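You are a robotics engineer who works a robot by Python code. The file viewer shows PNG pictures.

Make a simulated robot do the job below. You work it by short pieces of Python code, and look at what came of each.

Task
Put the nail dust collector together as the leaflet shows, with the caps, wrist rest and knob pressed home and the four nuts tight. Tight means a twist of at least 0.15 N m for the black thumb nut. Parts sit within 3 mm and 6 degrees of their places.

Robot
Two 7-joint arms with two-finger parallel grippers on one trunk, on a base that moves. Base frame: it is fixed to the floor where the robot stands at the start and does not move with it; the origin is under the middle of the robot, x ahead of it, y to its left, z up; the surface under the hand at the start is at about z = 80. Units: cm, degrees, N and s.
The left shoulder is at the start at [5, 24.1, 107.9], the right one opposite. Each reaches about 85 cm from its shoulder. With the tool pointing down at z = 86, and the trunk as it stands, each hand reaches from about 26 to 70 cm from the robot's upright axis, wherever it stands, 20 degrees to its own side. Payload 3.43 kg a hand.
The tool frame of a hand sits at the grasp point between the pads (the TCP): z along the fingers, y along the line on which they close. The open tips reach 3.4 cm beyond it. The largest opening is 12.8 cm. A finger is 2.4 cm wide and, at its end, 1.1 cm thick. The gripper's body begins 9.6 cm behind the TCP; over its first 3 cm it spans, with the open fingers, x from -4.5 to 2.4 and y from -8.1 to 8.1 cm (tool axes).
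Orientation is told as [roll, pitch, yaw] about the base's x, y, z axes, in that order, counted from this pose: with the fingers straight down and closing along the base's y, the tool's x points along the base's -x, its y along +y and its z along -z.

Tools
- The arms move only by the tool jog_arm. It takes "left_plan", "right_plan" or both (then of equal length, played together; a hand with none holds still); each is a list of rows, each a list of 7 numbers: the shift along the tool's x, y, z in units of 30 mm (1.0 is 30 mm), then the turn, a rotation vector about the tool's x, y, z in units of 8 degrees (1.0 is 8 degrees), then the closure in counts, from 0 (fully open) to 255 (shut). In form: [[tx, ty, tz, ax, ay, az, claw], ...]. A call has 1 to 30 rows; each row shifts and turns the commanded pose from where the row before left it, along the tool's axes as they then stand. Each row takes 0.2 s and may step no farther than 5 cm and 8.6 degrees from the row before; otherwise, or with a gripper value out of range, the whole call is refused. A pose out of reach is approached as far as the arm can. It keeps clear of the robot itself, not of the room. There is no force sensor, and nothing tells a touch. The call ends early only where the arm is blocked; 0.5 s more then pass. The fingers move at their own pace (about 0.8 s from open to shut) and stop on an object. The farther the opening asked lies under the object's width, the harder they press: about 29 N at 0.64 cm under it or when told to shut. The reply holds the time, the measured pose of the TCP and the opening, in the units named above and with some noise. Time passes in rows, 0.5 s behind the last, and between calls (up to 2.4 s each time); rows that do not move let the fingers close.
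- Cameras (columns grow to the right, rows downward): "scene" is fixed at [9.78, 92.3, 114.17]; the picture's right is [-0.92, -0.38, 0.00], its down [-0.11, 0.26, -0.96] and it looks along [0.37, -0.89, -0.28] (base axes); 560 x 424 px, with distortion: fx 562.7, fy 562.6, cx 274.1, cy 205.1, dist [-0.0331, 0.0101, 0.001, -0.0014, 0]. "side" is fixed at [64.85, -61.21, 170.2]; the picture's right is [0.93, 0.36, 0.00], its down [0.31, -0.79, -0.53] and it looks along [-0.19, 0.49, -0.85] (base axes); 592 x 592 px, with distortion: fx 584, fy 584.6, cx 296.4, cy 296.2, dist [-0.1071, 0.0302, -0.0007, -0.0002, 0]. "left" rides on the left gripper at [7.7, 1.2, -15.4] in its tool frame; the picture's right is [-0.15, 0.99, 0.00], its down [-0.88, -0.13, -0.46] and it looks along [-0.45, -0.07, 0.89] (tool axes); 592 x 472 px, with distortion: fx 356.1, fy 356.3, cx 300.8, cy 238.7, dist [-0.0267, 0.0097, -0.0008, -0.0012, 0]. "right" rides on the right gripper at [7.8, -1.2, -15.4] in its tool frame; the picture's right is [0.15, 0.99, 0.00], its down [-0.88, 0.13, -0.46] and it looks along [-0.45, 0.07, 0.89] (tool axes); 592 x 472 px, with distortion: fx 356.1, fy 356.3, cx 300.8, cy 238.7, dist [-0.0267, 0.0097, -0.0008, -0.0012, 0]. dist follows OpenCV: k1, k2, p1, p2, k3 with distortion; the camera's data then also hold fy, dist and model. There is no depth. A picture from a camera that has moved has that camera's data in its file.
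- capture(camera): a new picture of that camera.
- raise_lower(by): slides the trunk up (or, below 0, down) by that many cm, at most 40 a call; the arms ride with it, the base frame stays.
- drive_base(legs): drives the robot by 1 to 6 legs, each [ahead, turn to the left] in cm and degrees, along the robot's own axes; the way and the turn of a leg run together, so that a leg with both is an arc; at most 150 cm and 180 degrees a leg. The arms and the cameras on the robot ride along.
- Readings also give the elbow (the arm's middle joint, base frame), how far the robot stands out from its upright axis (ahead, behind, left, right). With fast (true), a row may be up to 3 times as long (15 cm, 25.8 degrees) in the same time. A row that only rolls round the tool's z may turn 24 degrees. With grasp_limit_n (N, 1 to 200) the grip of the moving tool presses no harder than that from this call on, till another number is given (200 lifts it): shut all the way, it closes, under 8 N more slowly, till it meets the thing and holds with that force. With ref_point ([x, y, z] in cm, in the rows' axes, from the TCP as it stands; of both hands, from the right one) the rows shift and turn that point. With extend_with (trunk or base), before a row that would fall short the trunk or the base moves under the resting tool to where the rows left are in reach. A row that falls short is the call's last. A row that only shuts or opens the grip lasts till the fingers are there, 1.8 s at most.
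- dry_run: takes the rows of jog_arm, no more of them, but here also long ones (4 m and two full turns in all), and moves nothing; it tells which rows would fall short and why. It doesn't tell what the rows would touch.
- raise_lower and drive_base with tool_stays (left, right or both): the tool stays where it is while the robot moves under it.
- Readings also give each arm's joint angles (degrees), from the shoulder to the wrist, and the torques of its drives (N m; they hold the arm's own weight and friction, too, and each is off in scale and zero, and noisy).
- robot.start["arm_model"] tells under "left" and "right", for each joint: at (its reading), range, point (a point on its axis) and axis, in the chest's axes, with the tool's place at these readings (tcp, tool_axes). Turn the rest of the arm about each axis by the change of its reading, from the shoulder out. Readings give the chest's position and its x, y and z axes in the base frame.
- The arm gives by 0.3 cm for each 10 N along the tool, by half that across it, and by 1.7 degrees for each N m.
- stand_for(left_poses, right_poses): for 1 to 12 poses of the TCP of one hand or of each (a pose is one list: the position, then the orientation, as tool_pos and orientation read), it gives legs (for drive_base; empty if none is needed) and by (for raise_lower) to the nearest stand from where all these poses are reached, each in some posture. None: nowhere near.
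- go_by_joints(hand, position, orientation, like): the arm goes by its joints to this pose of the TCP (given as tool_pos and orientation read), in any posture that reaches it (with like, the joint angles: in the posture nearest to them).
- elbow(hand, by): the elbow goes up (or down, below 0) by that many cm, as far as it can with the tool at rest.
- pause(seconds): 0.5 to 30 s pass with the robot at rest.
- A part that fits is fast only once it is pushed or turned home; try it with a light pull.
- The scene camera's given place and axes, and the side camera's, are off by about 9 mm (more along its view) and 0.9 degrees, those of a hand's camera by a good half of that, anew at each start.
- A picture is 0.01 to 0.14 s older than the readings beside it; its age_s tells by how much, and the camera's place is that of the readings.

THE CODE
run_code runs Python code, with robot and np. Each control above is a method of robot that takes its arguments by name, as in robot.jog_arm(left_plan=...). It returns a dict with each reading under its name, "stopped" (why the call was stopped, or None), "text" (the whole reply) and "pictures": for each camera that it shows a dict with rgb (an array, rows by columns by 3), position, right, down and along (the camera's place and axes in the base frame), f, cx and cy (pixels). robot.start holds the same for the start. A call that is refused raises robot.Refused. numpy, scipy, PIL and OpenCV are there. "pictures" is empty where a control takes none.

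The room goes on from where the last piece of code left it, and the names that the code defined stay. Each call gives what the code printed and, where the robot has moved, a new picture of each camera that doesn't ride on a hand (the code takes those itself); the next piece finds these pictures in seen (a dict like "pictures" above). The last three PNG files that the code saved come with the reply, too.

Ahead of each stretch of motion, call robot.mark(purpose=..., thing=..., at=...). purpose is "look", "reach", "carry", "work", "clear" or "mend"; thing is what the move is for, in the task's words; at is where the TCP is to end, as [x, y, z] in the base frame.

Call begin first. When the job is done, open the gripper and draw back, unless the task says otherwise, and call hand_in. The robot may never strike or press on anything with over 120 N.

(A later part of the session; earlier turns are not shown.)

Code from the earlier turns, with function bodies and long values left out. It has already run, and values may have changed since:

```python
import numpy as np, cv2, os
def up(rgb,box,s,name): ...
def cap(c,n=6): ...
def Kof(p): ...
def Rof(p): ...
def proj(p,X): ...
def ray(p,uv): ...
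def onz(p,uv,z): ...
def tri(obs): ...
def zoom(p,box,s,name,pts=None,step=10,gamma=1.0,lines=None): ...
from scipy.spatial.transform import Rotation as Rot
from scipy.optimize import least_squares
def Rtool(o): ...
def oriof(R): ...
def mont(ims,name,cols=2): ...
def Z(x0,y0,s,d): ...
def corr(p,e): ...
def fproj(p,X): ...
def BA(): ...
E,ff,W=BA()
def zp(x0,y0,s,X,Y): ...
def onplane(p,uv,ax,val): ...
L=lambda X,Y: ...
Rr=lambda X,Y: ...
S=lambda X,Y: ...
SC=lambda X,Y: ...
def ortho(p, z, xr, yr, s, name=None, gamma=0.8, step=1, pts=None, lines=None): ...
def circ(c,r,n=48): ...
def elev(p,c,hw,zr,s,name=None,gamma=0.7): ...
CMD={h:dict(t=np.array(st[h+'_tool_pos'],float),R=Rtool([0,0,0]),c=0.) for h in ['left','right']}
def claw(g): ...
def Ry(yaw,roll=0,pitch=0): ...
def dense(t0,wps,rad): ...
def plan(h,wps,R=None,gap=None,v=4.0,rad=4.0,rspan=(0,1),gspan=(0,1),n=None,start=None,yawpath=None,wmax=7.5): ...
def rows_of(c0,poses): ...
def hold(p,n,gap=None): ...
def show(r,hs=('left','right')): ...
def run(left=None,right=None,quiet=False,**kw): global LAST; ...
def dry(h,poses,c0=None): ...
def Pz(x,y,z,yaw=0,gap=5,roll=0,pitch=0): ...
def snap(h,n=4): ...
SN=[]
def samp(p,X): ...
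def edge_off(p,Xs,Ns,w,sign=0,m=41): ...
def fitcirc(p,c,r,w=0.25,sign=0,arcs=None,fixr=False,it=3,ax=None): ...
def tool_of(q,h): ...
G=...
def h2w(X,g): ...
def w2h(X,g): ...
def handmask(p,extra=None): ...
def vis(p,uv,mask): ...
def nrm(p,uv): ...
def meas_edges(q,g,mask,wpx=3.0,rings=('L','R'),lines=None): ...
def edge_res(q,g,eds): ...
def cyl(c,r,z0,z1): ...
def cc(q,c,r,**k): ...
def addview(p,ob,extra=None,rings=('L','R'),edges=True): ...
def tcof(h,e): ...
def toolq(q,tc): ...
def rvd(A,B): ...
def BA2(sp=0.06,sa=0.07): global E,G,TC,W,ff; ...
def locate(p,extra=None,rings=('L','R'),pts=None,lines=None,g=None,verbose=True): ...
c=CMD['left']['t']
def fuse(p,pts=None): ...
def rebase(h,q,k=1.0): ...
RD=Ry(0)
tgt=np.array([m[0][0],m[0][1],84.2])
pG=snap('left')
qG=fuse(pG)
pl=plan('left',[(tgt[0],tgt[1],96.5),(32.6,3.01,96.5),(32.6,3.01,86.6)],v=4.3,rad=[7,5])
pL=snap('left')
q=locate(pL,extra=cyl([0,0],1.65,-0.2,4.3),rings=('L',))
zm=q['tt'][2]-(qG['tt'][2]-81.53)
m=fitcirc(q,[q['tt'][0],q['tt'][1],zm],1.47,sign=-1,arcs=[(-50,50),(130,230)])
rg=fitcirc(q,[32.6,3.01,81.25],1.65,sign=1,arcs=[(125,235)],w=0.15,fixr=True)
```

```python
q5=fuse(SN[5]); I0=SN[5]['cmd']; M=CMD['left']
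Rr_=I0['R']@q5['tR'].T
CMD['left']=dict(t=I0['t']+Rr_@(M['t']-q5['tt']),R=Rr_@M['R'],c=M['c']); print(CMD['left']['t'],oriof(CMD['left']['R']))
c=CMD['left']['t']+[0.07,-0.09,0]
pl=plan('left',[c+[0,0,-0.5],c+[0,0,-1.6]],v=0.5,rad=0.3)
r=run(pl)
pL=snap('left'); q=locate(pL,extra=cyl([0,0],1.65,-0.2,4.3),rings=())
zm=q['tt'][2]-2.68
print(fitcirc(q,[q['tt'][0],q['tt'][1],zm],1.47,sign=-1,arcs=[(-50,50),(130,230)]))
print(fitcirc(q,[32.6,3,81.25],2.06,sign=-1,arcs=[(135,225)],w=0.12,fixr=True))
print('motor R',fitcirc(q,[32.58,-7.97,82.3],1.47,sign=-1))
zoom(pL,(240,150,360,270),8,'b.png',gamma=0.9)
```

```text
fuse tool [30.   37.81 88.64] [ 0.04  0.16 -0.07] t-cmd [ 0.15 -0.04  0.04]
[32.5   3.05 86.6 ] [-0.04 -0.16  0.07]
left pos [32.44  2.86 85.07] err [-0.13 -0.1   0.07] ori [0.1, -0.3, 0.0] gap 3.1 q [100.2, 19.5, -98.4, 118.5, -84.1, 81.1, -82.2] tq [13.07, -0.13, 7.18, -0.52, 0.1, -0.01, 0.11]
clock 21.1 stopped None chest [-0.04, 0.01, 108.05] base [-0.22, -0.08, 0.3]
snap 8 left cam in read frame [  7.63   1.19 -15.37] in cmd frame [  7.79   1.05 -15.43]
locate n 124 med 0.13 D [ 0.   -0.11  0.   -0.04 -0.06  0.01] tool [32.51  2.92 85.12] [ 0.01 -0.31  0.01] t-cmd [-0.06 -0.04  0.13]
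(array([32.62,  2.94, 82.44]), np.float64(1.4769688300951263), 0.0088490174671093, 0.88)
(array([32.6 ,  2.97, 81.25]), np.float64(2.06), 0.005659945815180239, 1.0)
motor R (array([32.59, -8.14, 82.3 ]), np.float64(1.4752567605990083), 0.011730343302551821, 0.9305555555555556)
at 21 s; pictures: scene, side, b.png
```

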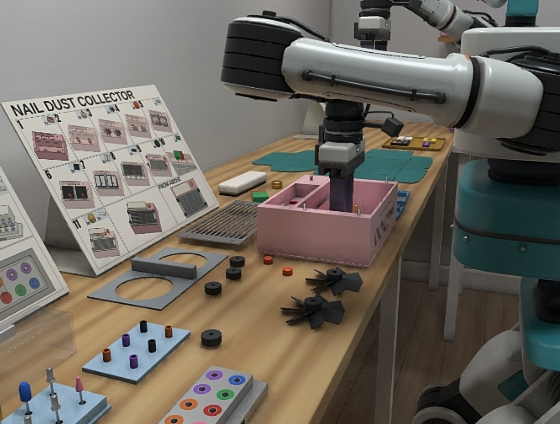

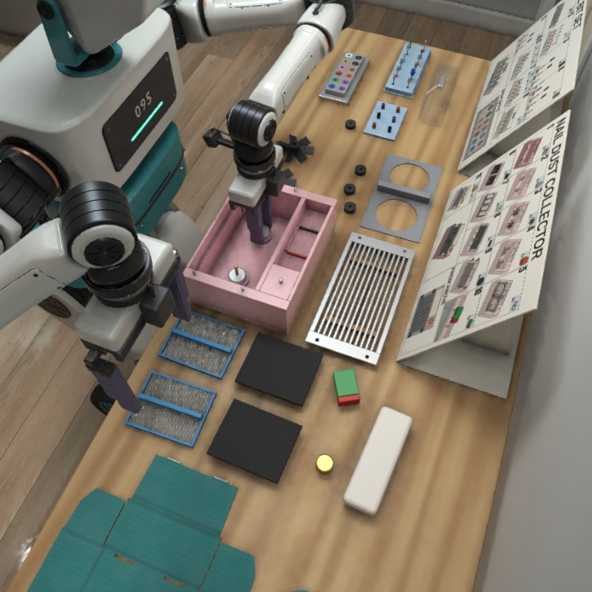

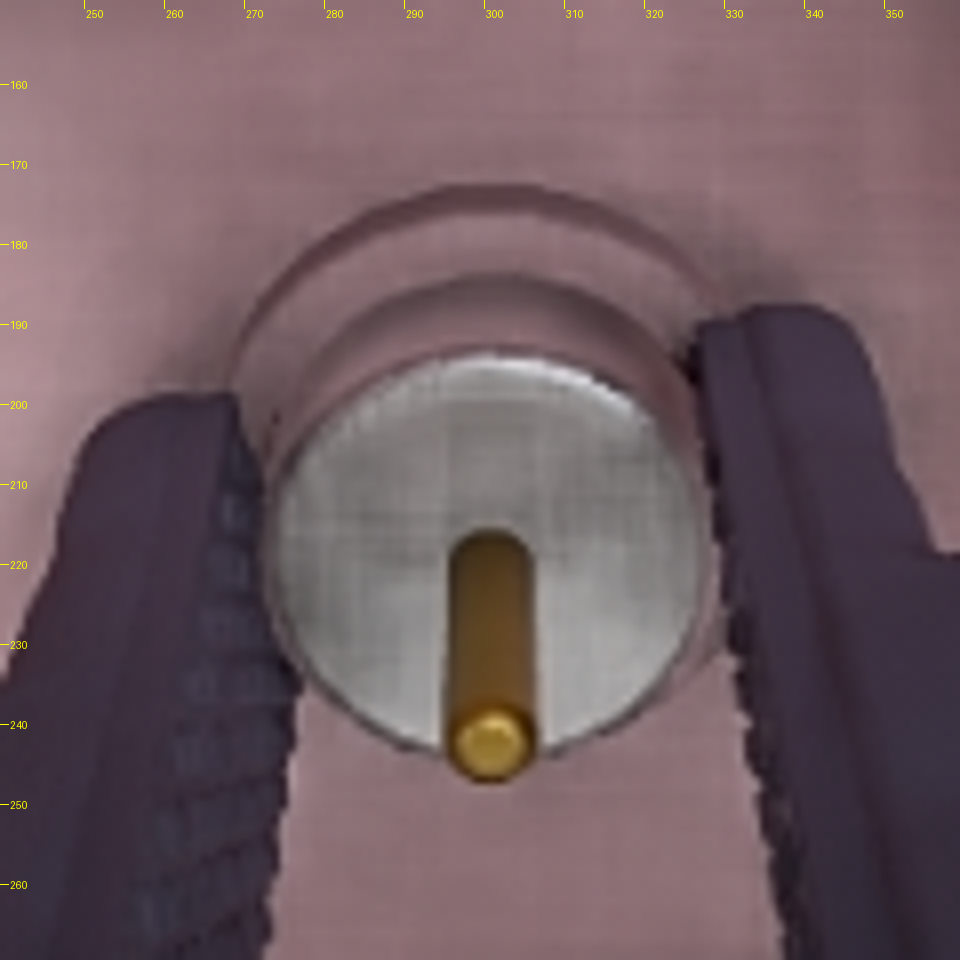

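```python
c=CMD['left']['t']+[0,0,-0.12]
pl=plan('left',[c],n=1); pl+=hold(pl[-1],1,gap=4.2)
run(pl,quiet=True)
robot.mark(purpose='reach',thing='first fan',at=[29.63,17.49,84.5])
pl=plan('left',[(c[0],c[1],95.5),(29.65,17.5,95.5),(29.65,17.5,87.5)],R=RD,v=4,rad=[4,4],gap=3.8)
r=run(pl)
pL=snap('left'); q=fuse(pL)
m=fitcirc(q,[29.63,17.49,81.77],1.14,sign=-1); print(m,m[0]-q['tt']);print(fitcirc(q,[29.63,17.49,81.77],0.34,sign=1))
zoom(pL,(0,0,592,472),2,'a.png',step=50,pts=fproj(q,np.array(list(W.values()))))
zoom(pL,(220,120,380,280),6,'b.png',gamma=0.5)
zoom(SN[7],(470,20,592,190),6,'c.png',gamma=0.5)
```

```text
left pos [29.77 17.52 87.52] err [0.12 0.02 0.02] ori [-0.1, 0.1, 0.0] gap 3.86 q [100.6, 51.7, -93.6, 137.7, -82.0, 88.2, -94.3] tq [10.29, -0.16, 6.53, -0.91, 0.08, 0.08, 0.02]
clock 24.5 stopped None chest [-0.04, 0.01, 108.04] base [-0.22, -0.08, 0.3]
snap 9 left cam in read frame [  7.8    0.98 -15.29] in cmd frame [  7.65   1.03 -15.32]
fuse tool [29.78 17.45 87.54] [-0.03  0.01 -0.03] t-cmd [ 0.13 -0.05  0.04]
(array([29.67, 17.5 , 81.77]), np.float64(1.1442911309320476), 0.006794736844597766, 0.9861111111111112) [-0.11  0.05 -5.77]
(array([29.68, 17.5 , 81.77]), np.float64(0.3537010569496415), 0.008292625273478564, 1.0)
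at 25 s; pictures: scene, side, a.png, b.png, c.png
```

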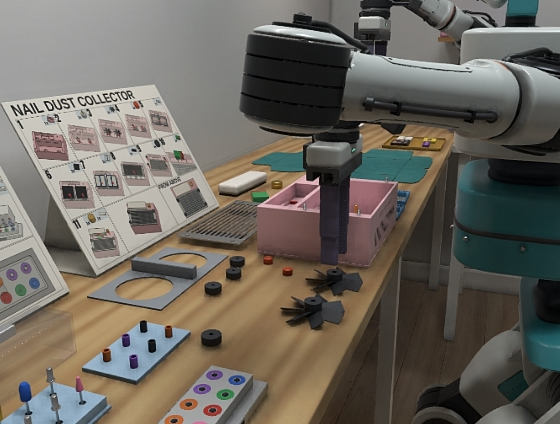

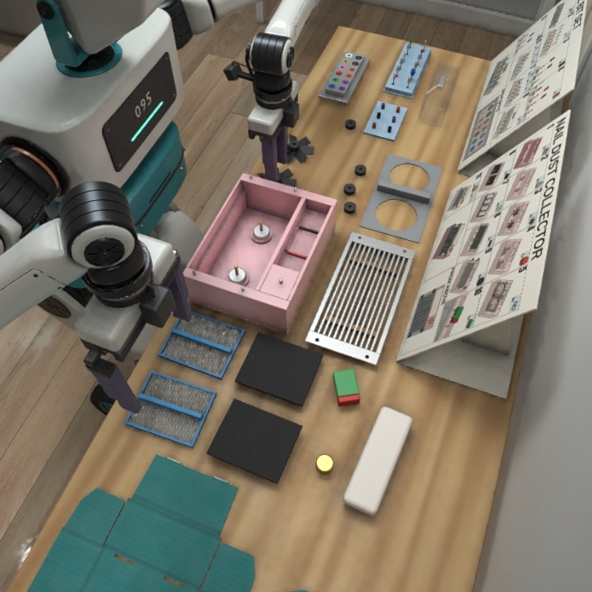

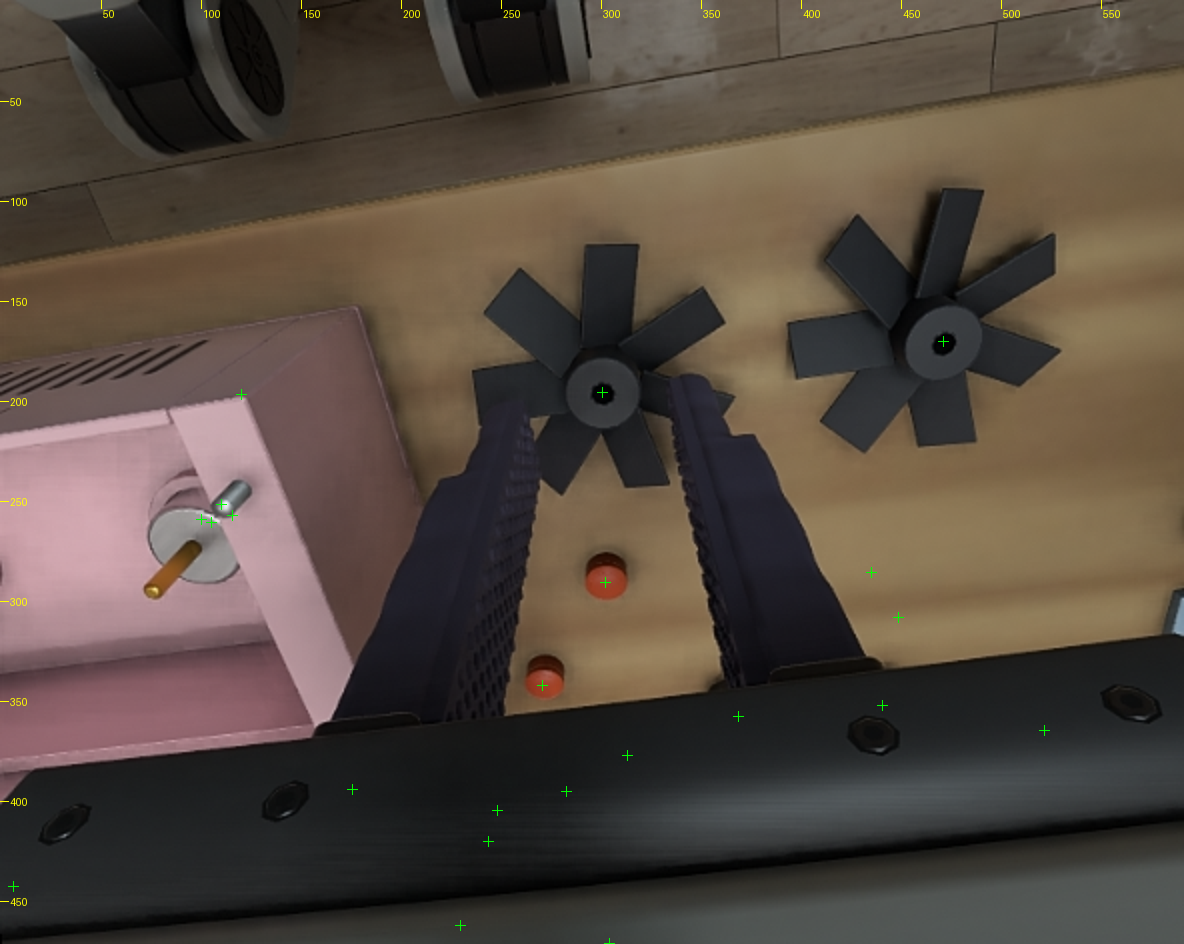

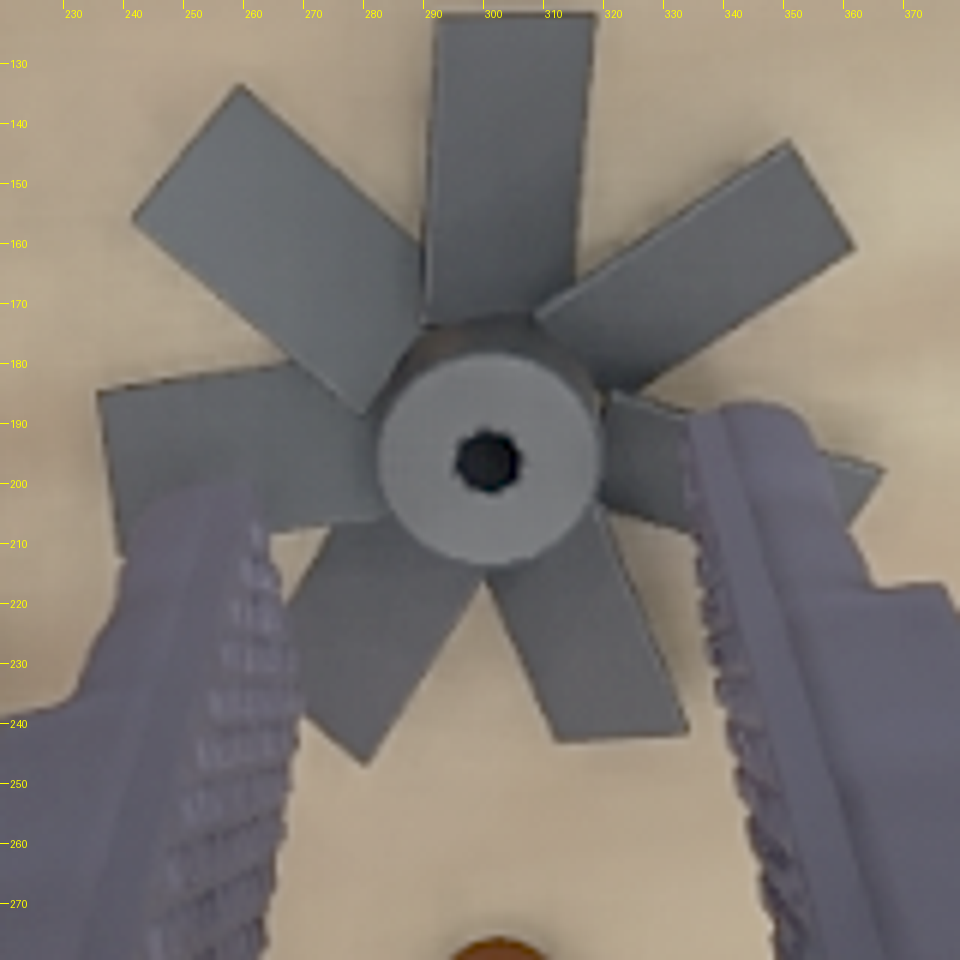

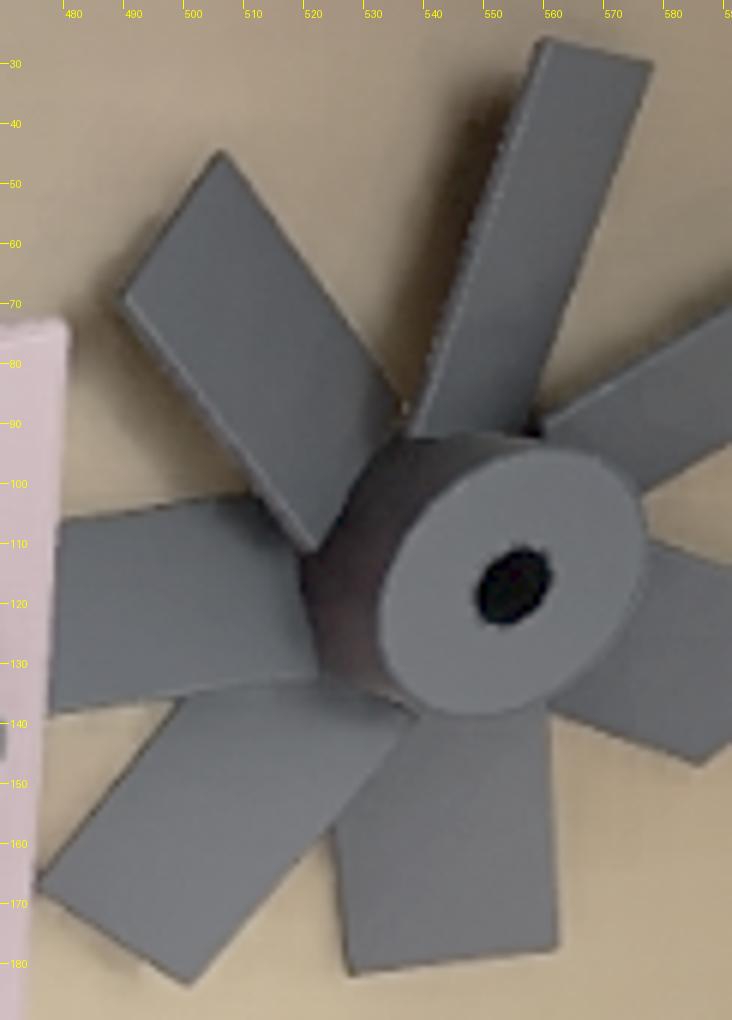

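```python
q9=locate(SN[9],rings=()); q7=locate(SN[7],extra=cyl([0,0],1.65,-0.2,4.3),rings=('L',)); q8=locate(SN[8],extra=cyl([0,0],1.65,-0.2,4.3),rings=())
for a,b in [((437,14),(545,37)),((597,13),(653,63)),((132,217),(124,295)),((240,84),(221,150)),((489,460),(513,585))]:
    print(tri([(q9,zp(220,120,6,*a)),(q7,zp(470,20,6,*b))]))
print('L',fitcirc(q9,[32.6,3,82.3],1.47,sign=-1,arcs=[(-30,30),(190,330)]))
print('F1',fitcirc(q9,[29.63,17.49,81.77],1.14,sign=-1),fitcirc(q7,[29.63,17.49,81.77],1.14,sign=-1))
mont([zoom(SN[9],(55,230,135,310),7,None),zoom(SN[7],(80,190,160,270),7,None),zoom(SN[7],(420,110,500,190),7,None),zoom(SN[3],(80,150,160,230),7,None)],'a.png')
```

```text
locate n 53 med 0.2 D [ 0.01 -0.04 -0.02 -0.09  0.03  0.06] tool [29.74 17.41 87.55] [-0.04  0.03 -0.02] t-cmd [ 0.09 -0.09  0.05]
locate n 137 med 0.17 D [ 0.04 -0.09 -0.04  0.01 -0.07 -0.03] tool [32.44  3.08 86.52] [ 0.06 -0.29  0.02] t-cmd [-0.16  0.07 -0.08]
locate n 124 med 0.13 D [ 0.   -0.11  0.   -0.04 -0.06  0.01] tool [32.51  2.92 85.12] [ 0.01 -0.31  0.01] t-cmd [-0.06 -0.04  0.13]
(array([25.26, 17.63, 80.89]), [array([-0.1, -0.2]), array([0. , 0.3])])
(array([25.63, 19.21, 80.  ]), [array([-0.1, -0.2]), array([0. , 0.3])])
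(array([26.75, 14.21, 80.9 ]), [array([-0. , -0.2]), array([0. , 0.2])])
(array([25.77, 15.45, 79.96]), [array([-0.1, -0.3]), array([0.1, 0.3])])
(array([29.59, 17.47, 81.84]), [array([-0. , -0.1]), array([0. , 0.1])])
L (array([32.69,  2.94, 82.3 ]), np.float64(1.4452650689350321), 0.008629722305545567, 0.88)
F1 (array([29.63, 17.46, 81.77]), np.float64(1.1447391163489224), 0.006777459095832021, 0.9861111111111112) (array([29.6 , 17.49, 81.77]), np.float64(1.1493313145517008), 0.006414260785403907, 0.9722222222222222)
at 25 s; pictures: a.png
```

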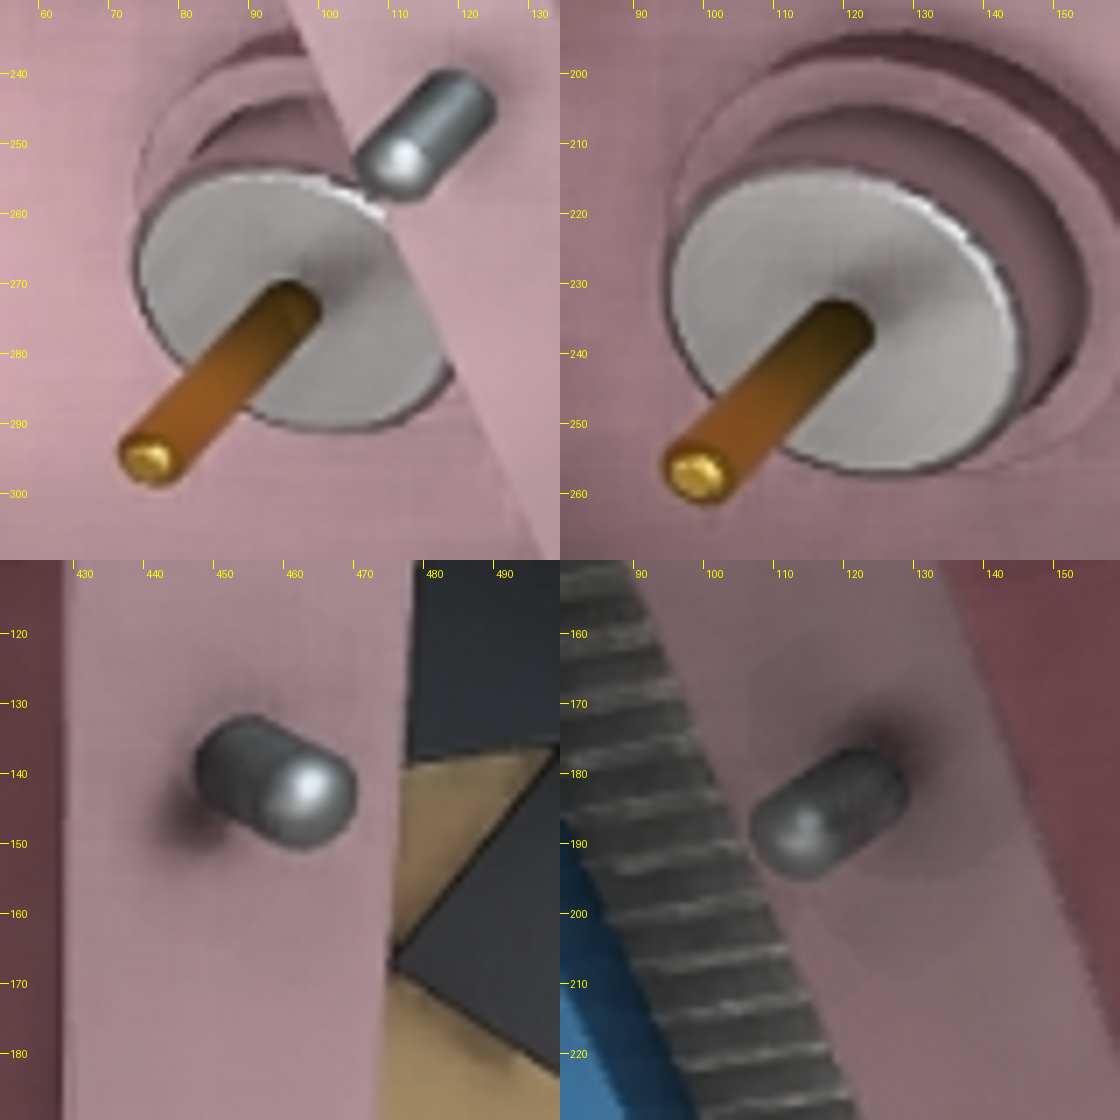

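```python
tgt=CMD['left']['t']+[-0.11,0.05,0]; tgt[2]=84.42
pl=plan('left',[tgt+[0,0,1.5],tgt],v=1.8,rad=1); pl+=hold(pl[-1],1,gap=0)
r=run(pl)
pG=snap('left'); qG=locate(pG,rings=())
m=fitcirc(qG,[29.63,17.49,81.8],0.35,sign=1); hF=qG['tR'].T@(m[0]-qG['tt']); print('hole in tool',hF,m)
robot.mark(purpose='carry',thing='first fan',at=[32.56,-8.04,86.9])
pl=plan('left',[(tgt[0],tgt[1],97),(32.56,-8.04,97),(32.56,-8.04,90.4)],v=3.6,rad=[3.5,2.5])
r=run(pl)
FANM=cyl([0,0],4.5,3.4,4.7)
pL=snap('left'); q=locate(pL,extra=FANM,rings=())
c=q['tt']+q['tR']@hF
print('hole',fitcirc(q,c,0.35,sign=1),'hub',fitcirc(q,c,1.14,sign=-1),c)
print('motor L',fitcirc(q,[32.6,3,82.3],1.47,sign=-1))
zoom(pL,(0,0,592,472),2,'a.png',step=50,lines=[fproj(q,circ([32.56,-8.04,82.3],1.47)),fproj(q,circ([32.6,-7.97,81.25],2.06))])
zoom(pL,(220,120,380,280),6,'b.png',gamma=0.6)
```

```text
left pos [29.31 17.41 84.47] err [-0.23 -0.14  0.05] ori [0.1, -0.1, 0.1] gap 2.28 q [98.4, 51.8, -98.1, 138.8, -87.8, 85.1, -93.4] tq [9.6, -1.07, 5.38, -0.27, 0.11, -0.07, 0.08]
clock 26.2 stopped None chest [-0.03, -0.05, 107.75] base [-0.22, -0.08, 0.3]
snap 10 left cam in read frame [  7.67   1.31 -15.38] in cmd frame [  7.93   1.13 -15.42]
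locate n 33 med 0.35 D [-0.06 -0.05  0.03 -0.05 -0.   -0.01] tool [29.4  17.54 84.53] [ 0.06 -0.12  0.13] t-cmd [-0.14 -0.01  0.11]
hole in tool [-0.23  0.    2.73] (array([29.63, 17.54, 81.8 ]), np.float64(0.3553703681849821), 0.009307883860297562, 1.0)
left pos [32.53 -7.98 90.38] err [-0.03  0.06 -0.02] ori [-0.2, 0.0, 0.0] gap 2.28 q [106.7, -0.4, -93.6, 98.8, -74.0, 83.9, -82.1] tq [12.61, 1.82, 7.73, -1.34, 0.14, 0.06, 0.0]
clock 29.8 stopped None chest [-0.02, -0.04, 107.75] base [-0.22, -0.08, 0.3]
snap 11 left cam in read frame [  7.77   1.07 -15.41] in cmd frame [  7.8    1.18 -15.39]
locate n 198 med 0.2 D [ 0.05 -0.04  0.   -0.08  0.06  0.01] tool [32.56 -7.93 90.52] [-0.04 -0.1   0.04] t-cmd [-0.    0.11  0.12]
hole (array([32.8 , -7.93, 87.78]), np.float64(0.3603523546855147), 0.010277637043692101, 0.9861111111111112) hub (array([32.78, -7.93, 87.78]), np.float64(1.1247894666250566), 0.00931367668969238, 0.9305555555555556) [32.79 -7.93 87.78]
motor L (array([32.65,  2.97, 82.3 ]), np.float64(1.471599488914797), 0.008396829112798352, 0.9305555555555556)
at 30 s; pictures: scene, side, a.png, b.png
```

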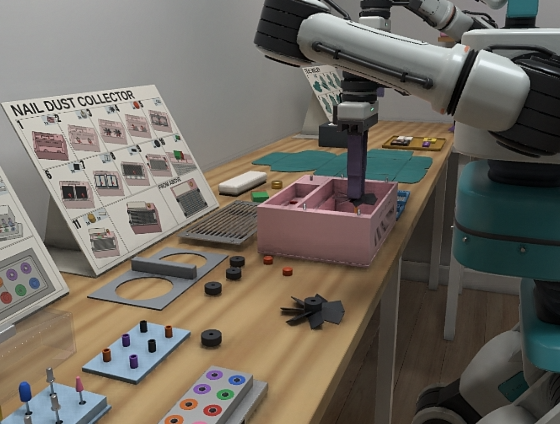

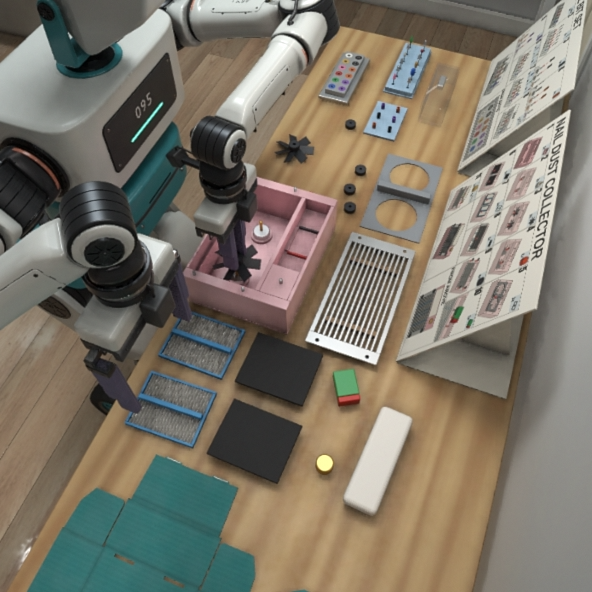

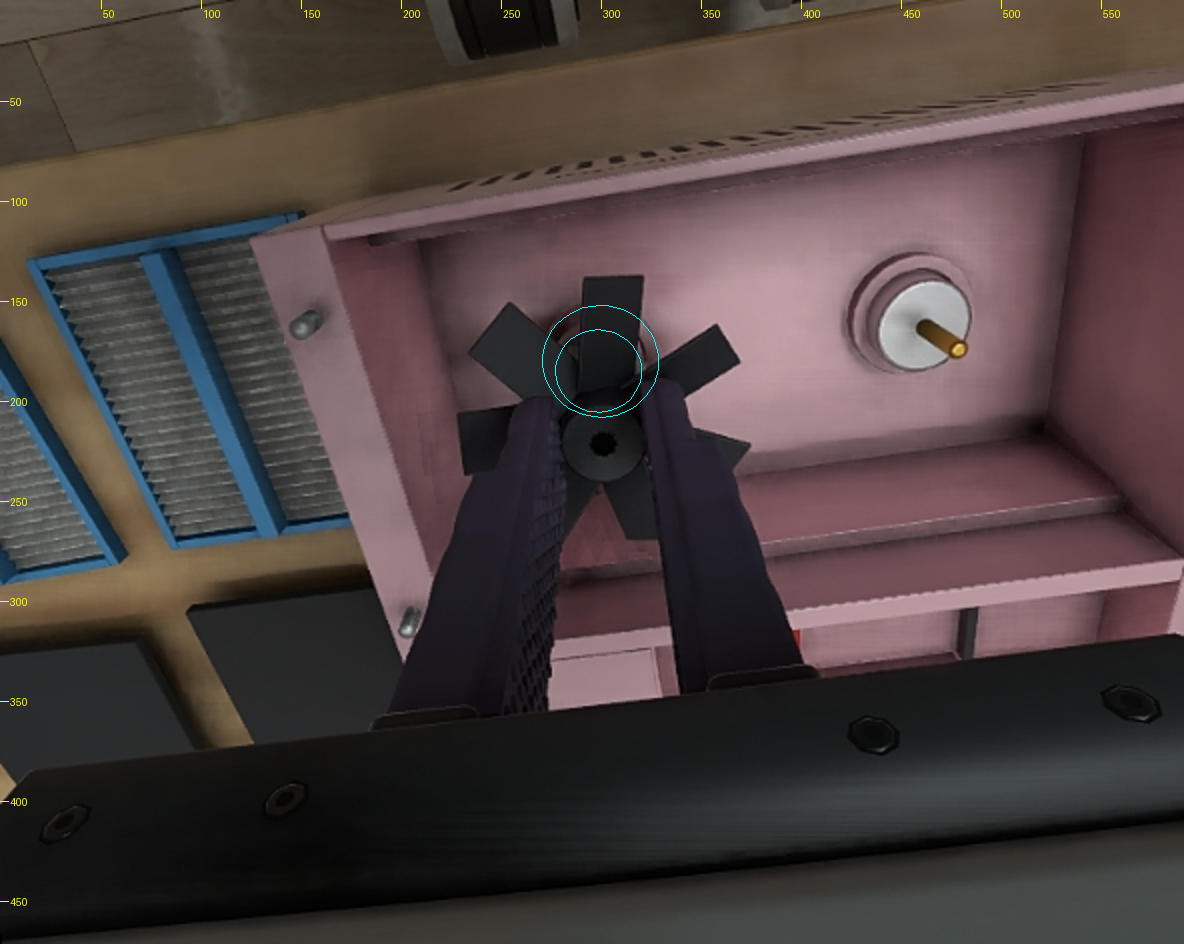

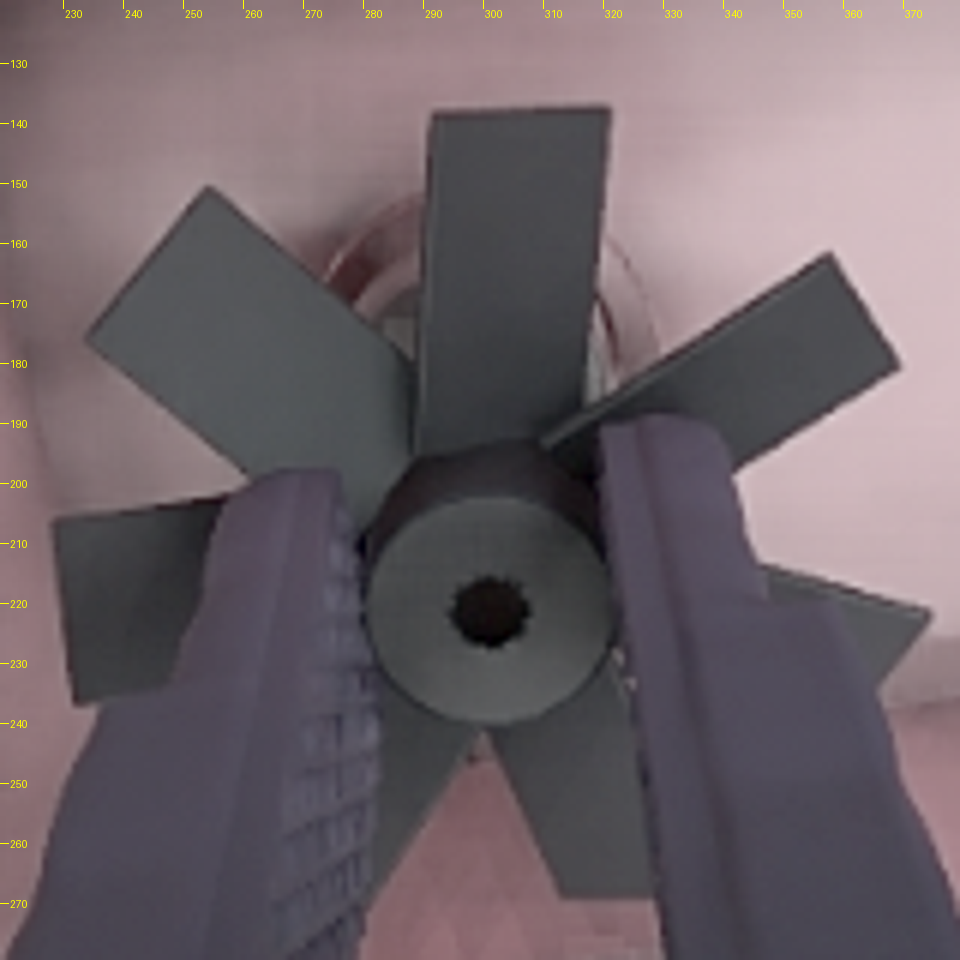

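```python
def ringfit(q,y,arcs): return fitcirc(q,[32.6,y,81.25],2.07,sign=-1,arcs=arcs,w=0.12,fixr=True)
print('ring L',ringfit(q,3.01,[(150,330)]))
def cfit(P):
    A=np.c_[2*P[:,:2],np.ones(len(P))]; s=np.linalg.lstsq(A,(P[:,:2]**2).sum(1),rcond=None)[0]; return s[:2],np.sqrt(s[2]+s[:2]@s[:2])
print(cfit(onz(q9,[zp(220,120,6,*a) for a in[(437,14),(132,217),(787,140),(886,470),(689,733),(365,766)]],80.89)))
print(cfit(onz(q,[zp(220,120,6,*a) for a in[(433,113),(85,339),(830,252),(932,612),(75,707)]],87.78-0.91)))
c=CMD['left']['t']+[-0.22,-0.11,-0.6]
r=run(plan('left',[c],n=3))
pL=snap('left'); q=locate(pL,extra=FANM,rings=())
c=q['tt']+q['tR']@hF
print('hole',fitcirc(q,c,0.35,sign=1))
print('motor L',fitcirc(q,[32.6,3,82.3],1.47,sign=-1),'ring L',ringfit(q,3.01,[(150,330)]))
zoom(pL,(250,140,350,240),9,'b.png',gamma=0.6,lines=[fproj(q,circ([32.56,-8.04,82.3],1.47)),fproj(q,circ([32.6,-7.97,81.25],2.06))])
```

```text
ring L (array([32.6 ,  3.02, 81.25]), np.float64(2.07), 0.00944522593031708, 0.8888888888888888)
(array([29.61, 17.46]), np.float64(4.328451832191025))
(array([32.76, -7.94]), np.float64(4.318752619114874))
left pos [32.44 -8.04 89.82] err [0.1  0.11 0.02] ori [-0.1, 0.0, 0.0] gap 2.28 q [106.2, -0.7, -94.1, 99.2, -74.6, 83.3, -81.6] tq [13.08, 1.84, 7.62, -1.19, 0.06, 0.0, 0.04]
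clock 30.7 stopped None chest [-0.02, -0.04, 107.75] base [-0.22, -0.08, 0.3]
snap 12 left cam in read frame [  7.83   1.05 -15.3 ] in cmd frame [  7.73   1.19 -15.32]
locate n 192 med 0.2 D [ 0.05 -0.08 -0.01 -0.12  0.08  0.04] tool [32.36 -8.02 89.84] [-0.01 -0.07  0.03] t-cmd [0.02 0.13 0.04]
hole (array([32.6 , -8.02, 87.1 ]), np.float64(0.3591242549808661), 0.010999205316639605, 1.0)
motor L (array([32.65,  2.96, 82.3 ]), np.float64(1.472432721957537), 0.006958764655705702, 0.9583333333333334) ring L (array([32.6 ,  3.01, 81.25]), np.float64(2.07), 0.007393166788388545, 0.9111111111111111)
at 31 s; pictures: scene, side, b.png
```

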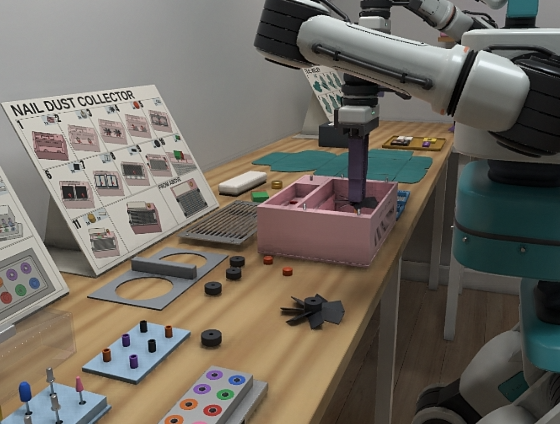

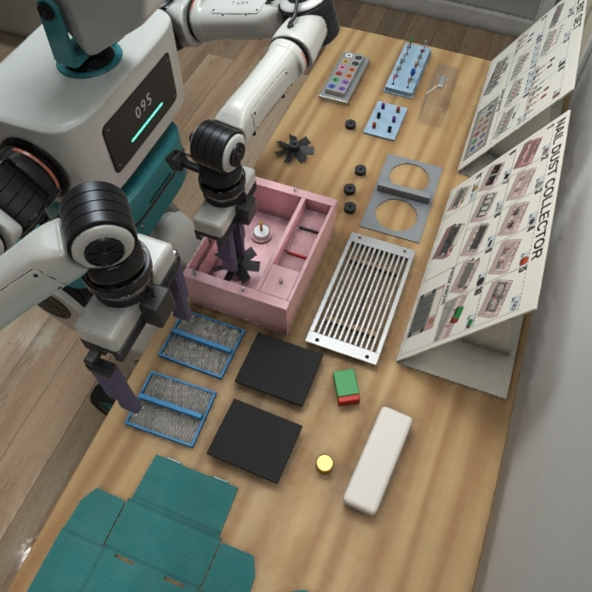

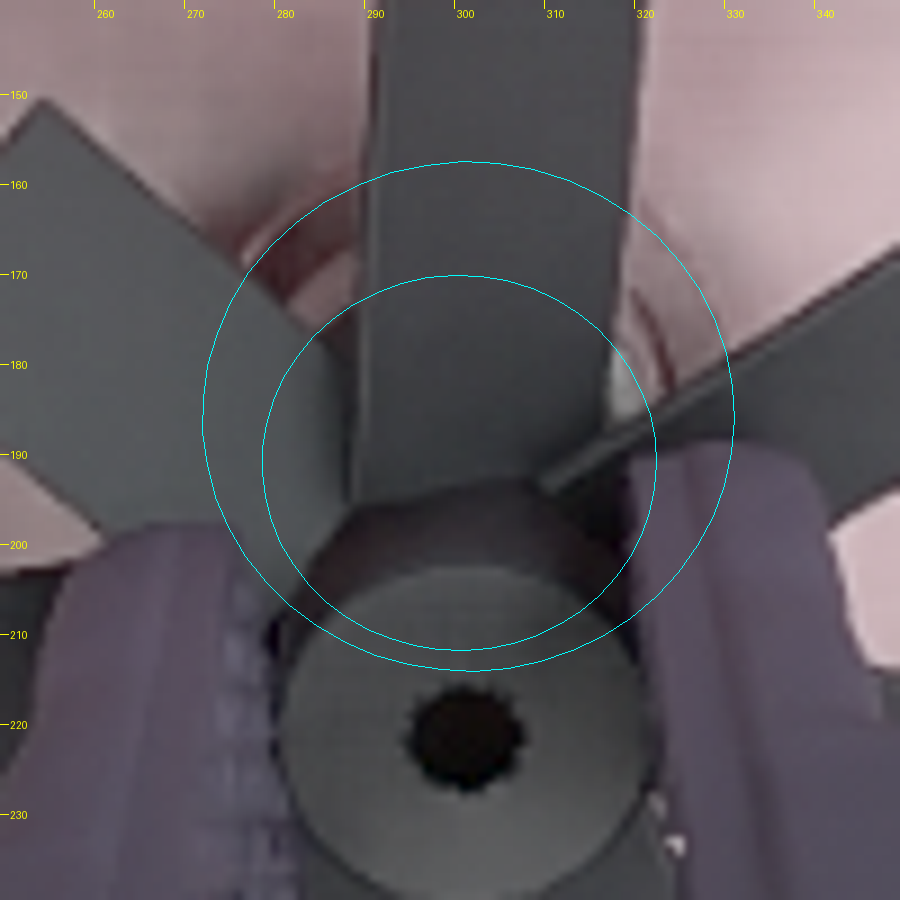

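```python
c=CMD['left']['t']+[-0.025,-0.015,-0.8]
r=run(plan('left',[c],n=4))
pL=snap('left'); q=locate(pL,extra=FANM,rings=())
cc_=q['tt']+q['tR']@hF
hh=fitcirc(q,cc_,0.35,sign=1);print('hole',hh,cc_)
zoom(pL,(220,120,380,280),6,'a.png',gamma=0.6)
free=(q['tt'][2]-c[2]<0.22) and np.linalg.norm(hh[0]-cc_)<0.06
print('free',free)
if free:
    c=c+[0,0,-2.05]
    r=run(plan('left',[c],n=5))
    pL=snap('left'); q=locate(pL,extra=FANM,rings=())
    cc_=q['tt']+q['tR']@hF
    print('hub',fitcirc(q,cc_,1.14,sign=-1),cc_)
    zoom(pL,(220,120,380,280),6,'b.png',gamma=0.6)
```

```text
left pos [32.27 -8.29 89.04] err [-0.05 -0.12  0.04] ori [-0.1, 0.0, 0.0] gap 2.28 q [105.4, -1.0, -94.9, 99.3, -75.5, 82.5, -81.3] tq [13.02, 1.96, 7.47, -0.99, -0.03, -0.09, 0.0]
clock 31.9 stopped None chest [-0.02, -0.04, 107.75] base [-0.22, -0.08, 0.3]
snap 13 left cam in read frame [  7.77   1.14 -15.29] in cmd frame [  7.82   1.05 -15.33]
locate n 164 med 0.23 D [ 0.12 -0.04  0.04 -0.07  0.04 -0.06] tool [32.31 -8.1  89.02] [ 0.05 -0.06  0.04] t-cmd [-0.01  0.06  0.02]
hole (array([32.55, -8.1 , 86.29]), np.float64(0.3607741797655419), 0.009761730105168238, 1.0) [32.54 -8.1  86.29]
free True
left pos [32.27 -8.27 87.15] err [-0.05 -0.11  0.2 ] ori [0.1, 0.0, 0.1] gap 2.28 q [104.8, -1.4, -97.4, 99.6, -76.5, 80.2, -81.1] tq [10.95, 0.79, 5.85, -0.87, -0.29, -0.51, 0.05]
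clock 33.1 stopped None chest [-0.12, -0.09, 107.78] base [-0.22, -0.08, 0.3]
snap 14 left cam in read frame [  7.74   1.28 -15.28] in cmd frame [  7.79   1.14 -15.48]
locate n 130 med 0.2 D [ 0.01 -0.02  0.   -0.05  0.03  0.04] tool [32.32 -8.09 87.15] [ 0.15 -0.07  0.06] t-cmd [0.01 0.08 0.2 ]
hub (array([32.56, -8.08, 84.42]), np.float64(1.1166809652691838), 0.015381168191035558, 0.9027777777777778) [32.56 -8.08 84.42]
at 33 s; pictures: scene, side, a.png, b.png
```

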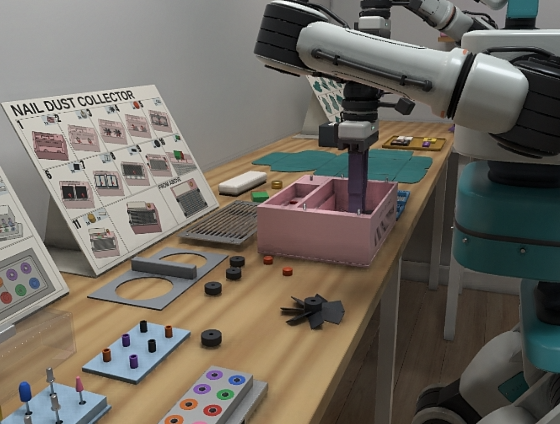

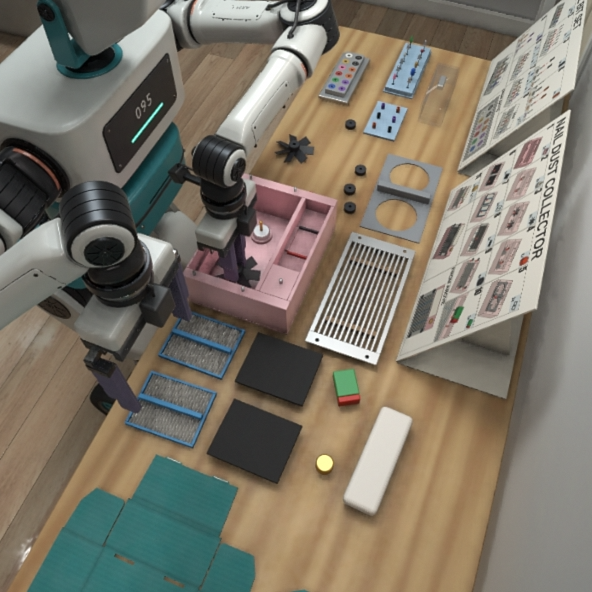

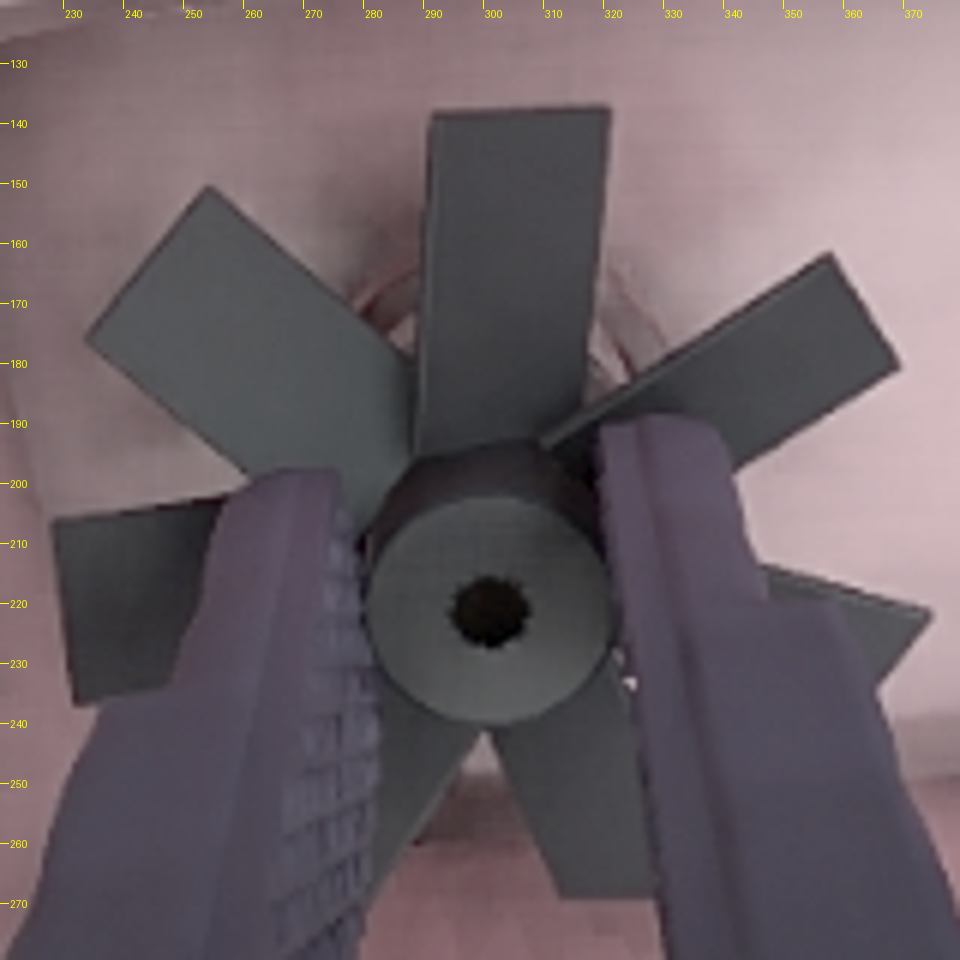

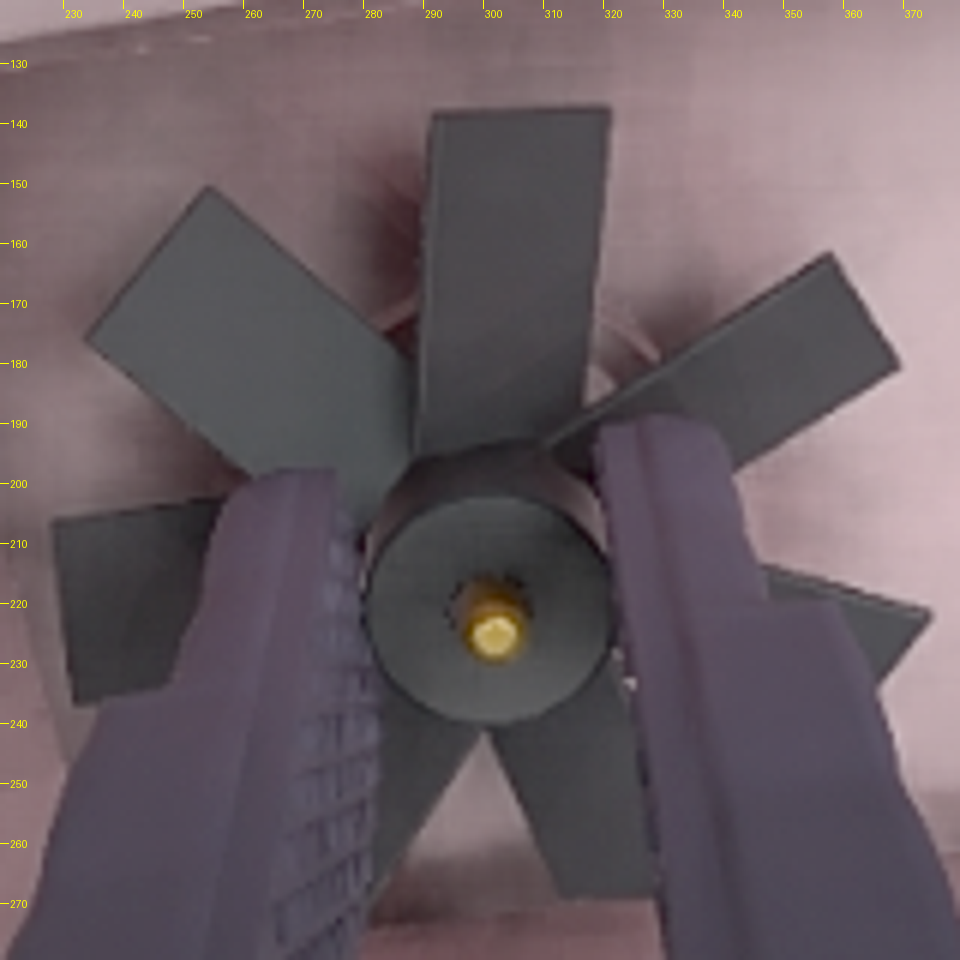

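```python
robot.mark(purpose='clear',thing='first fan',at=[32.4,-8.1,92])
run(hold(CMD['left'],1,gap=3.8),quiet=True)
robot.mark(purpose='reach',thing='second fan',at=[29.65,27.95,84.45])
c=CMD['left']['t']
pl=plan('left',[(c[0],c[1],95.5),(29.65,27.95,95.5),(29.65,27.95,86.5)],R=RD,v=4.3,rad=[4,5])
r=run(pl)
pL=snap('left'); q=fuse(pL)
m=fitcirc(q,[29.63,27.95,81.82],1.14,sign=-1); print(m,m[0]-q['tt'])
zoom(pL,(0,0,592,472),2,'a.png',step=50,pts=fproj(q,np.array(list(W.values()))))
```

```text
left pos [29.46 28.04 86.41] err [-0.19  0.09 -0.09] ori [0.1, 0.0, 0.1] gap 3.82 q [101.4, 76.4, -96.4, 139.4, -84.7, 91.1, -117.0] tq [7.17, -2.0, 6.19, -0.91, -0.01, 0.02, 0.07]
clock 37.5 stopped None chest [-0.02, -0.08, 107.63] base [-0.22, -0.08, 0.3]
snap 15 left cam in read frame [  7.65   1.06 -15.38] in cmd frame [  7.84   1.11 -15.29]
fuse tool [29.55 28.   86.48] [ 0.08 -0.04  0.1 ] t-cmd [-0.1   0.05 -0.02]
(array([29.63, 27.94, 81.82]), np.float64(1.1383857550937024), 0.007620340810736991, 1.0) [ 0.08 -0.07 -4.66]
at 38 s; pictures: scene, side, a.png
```

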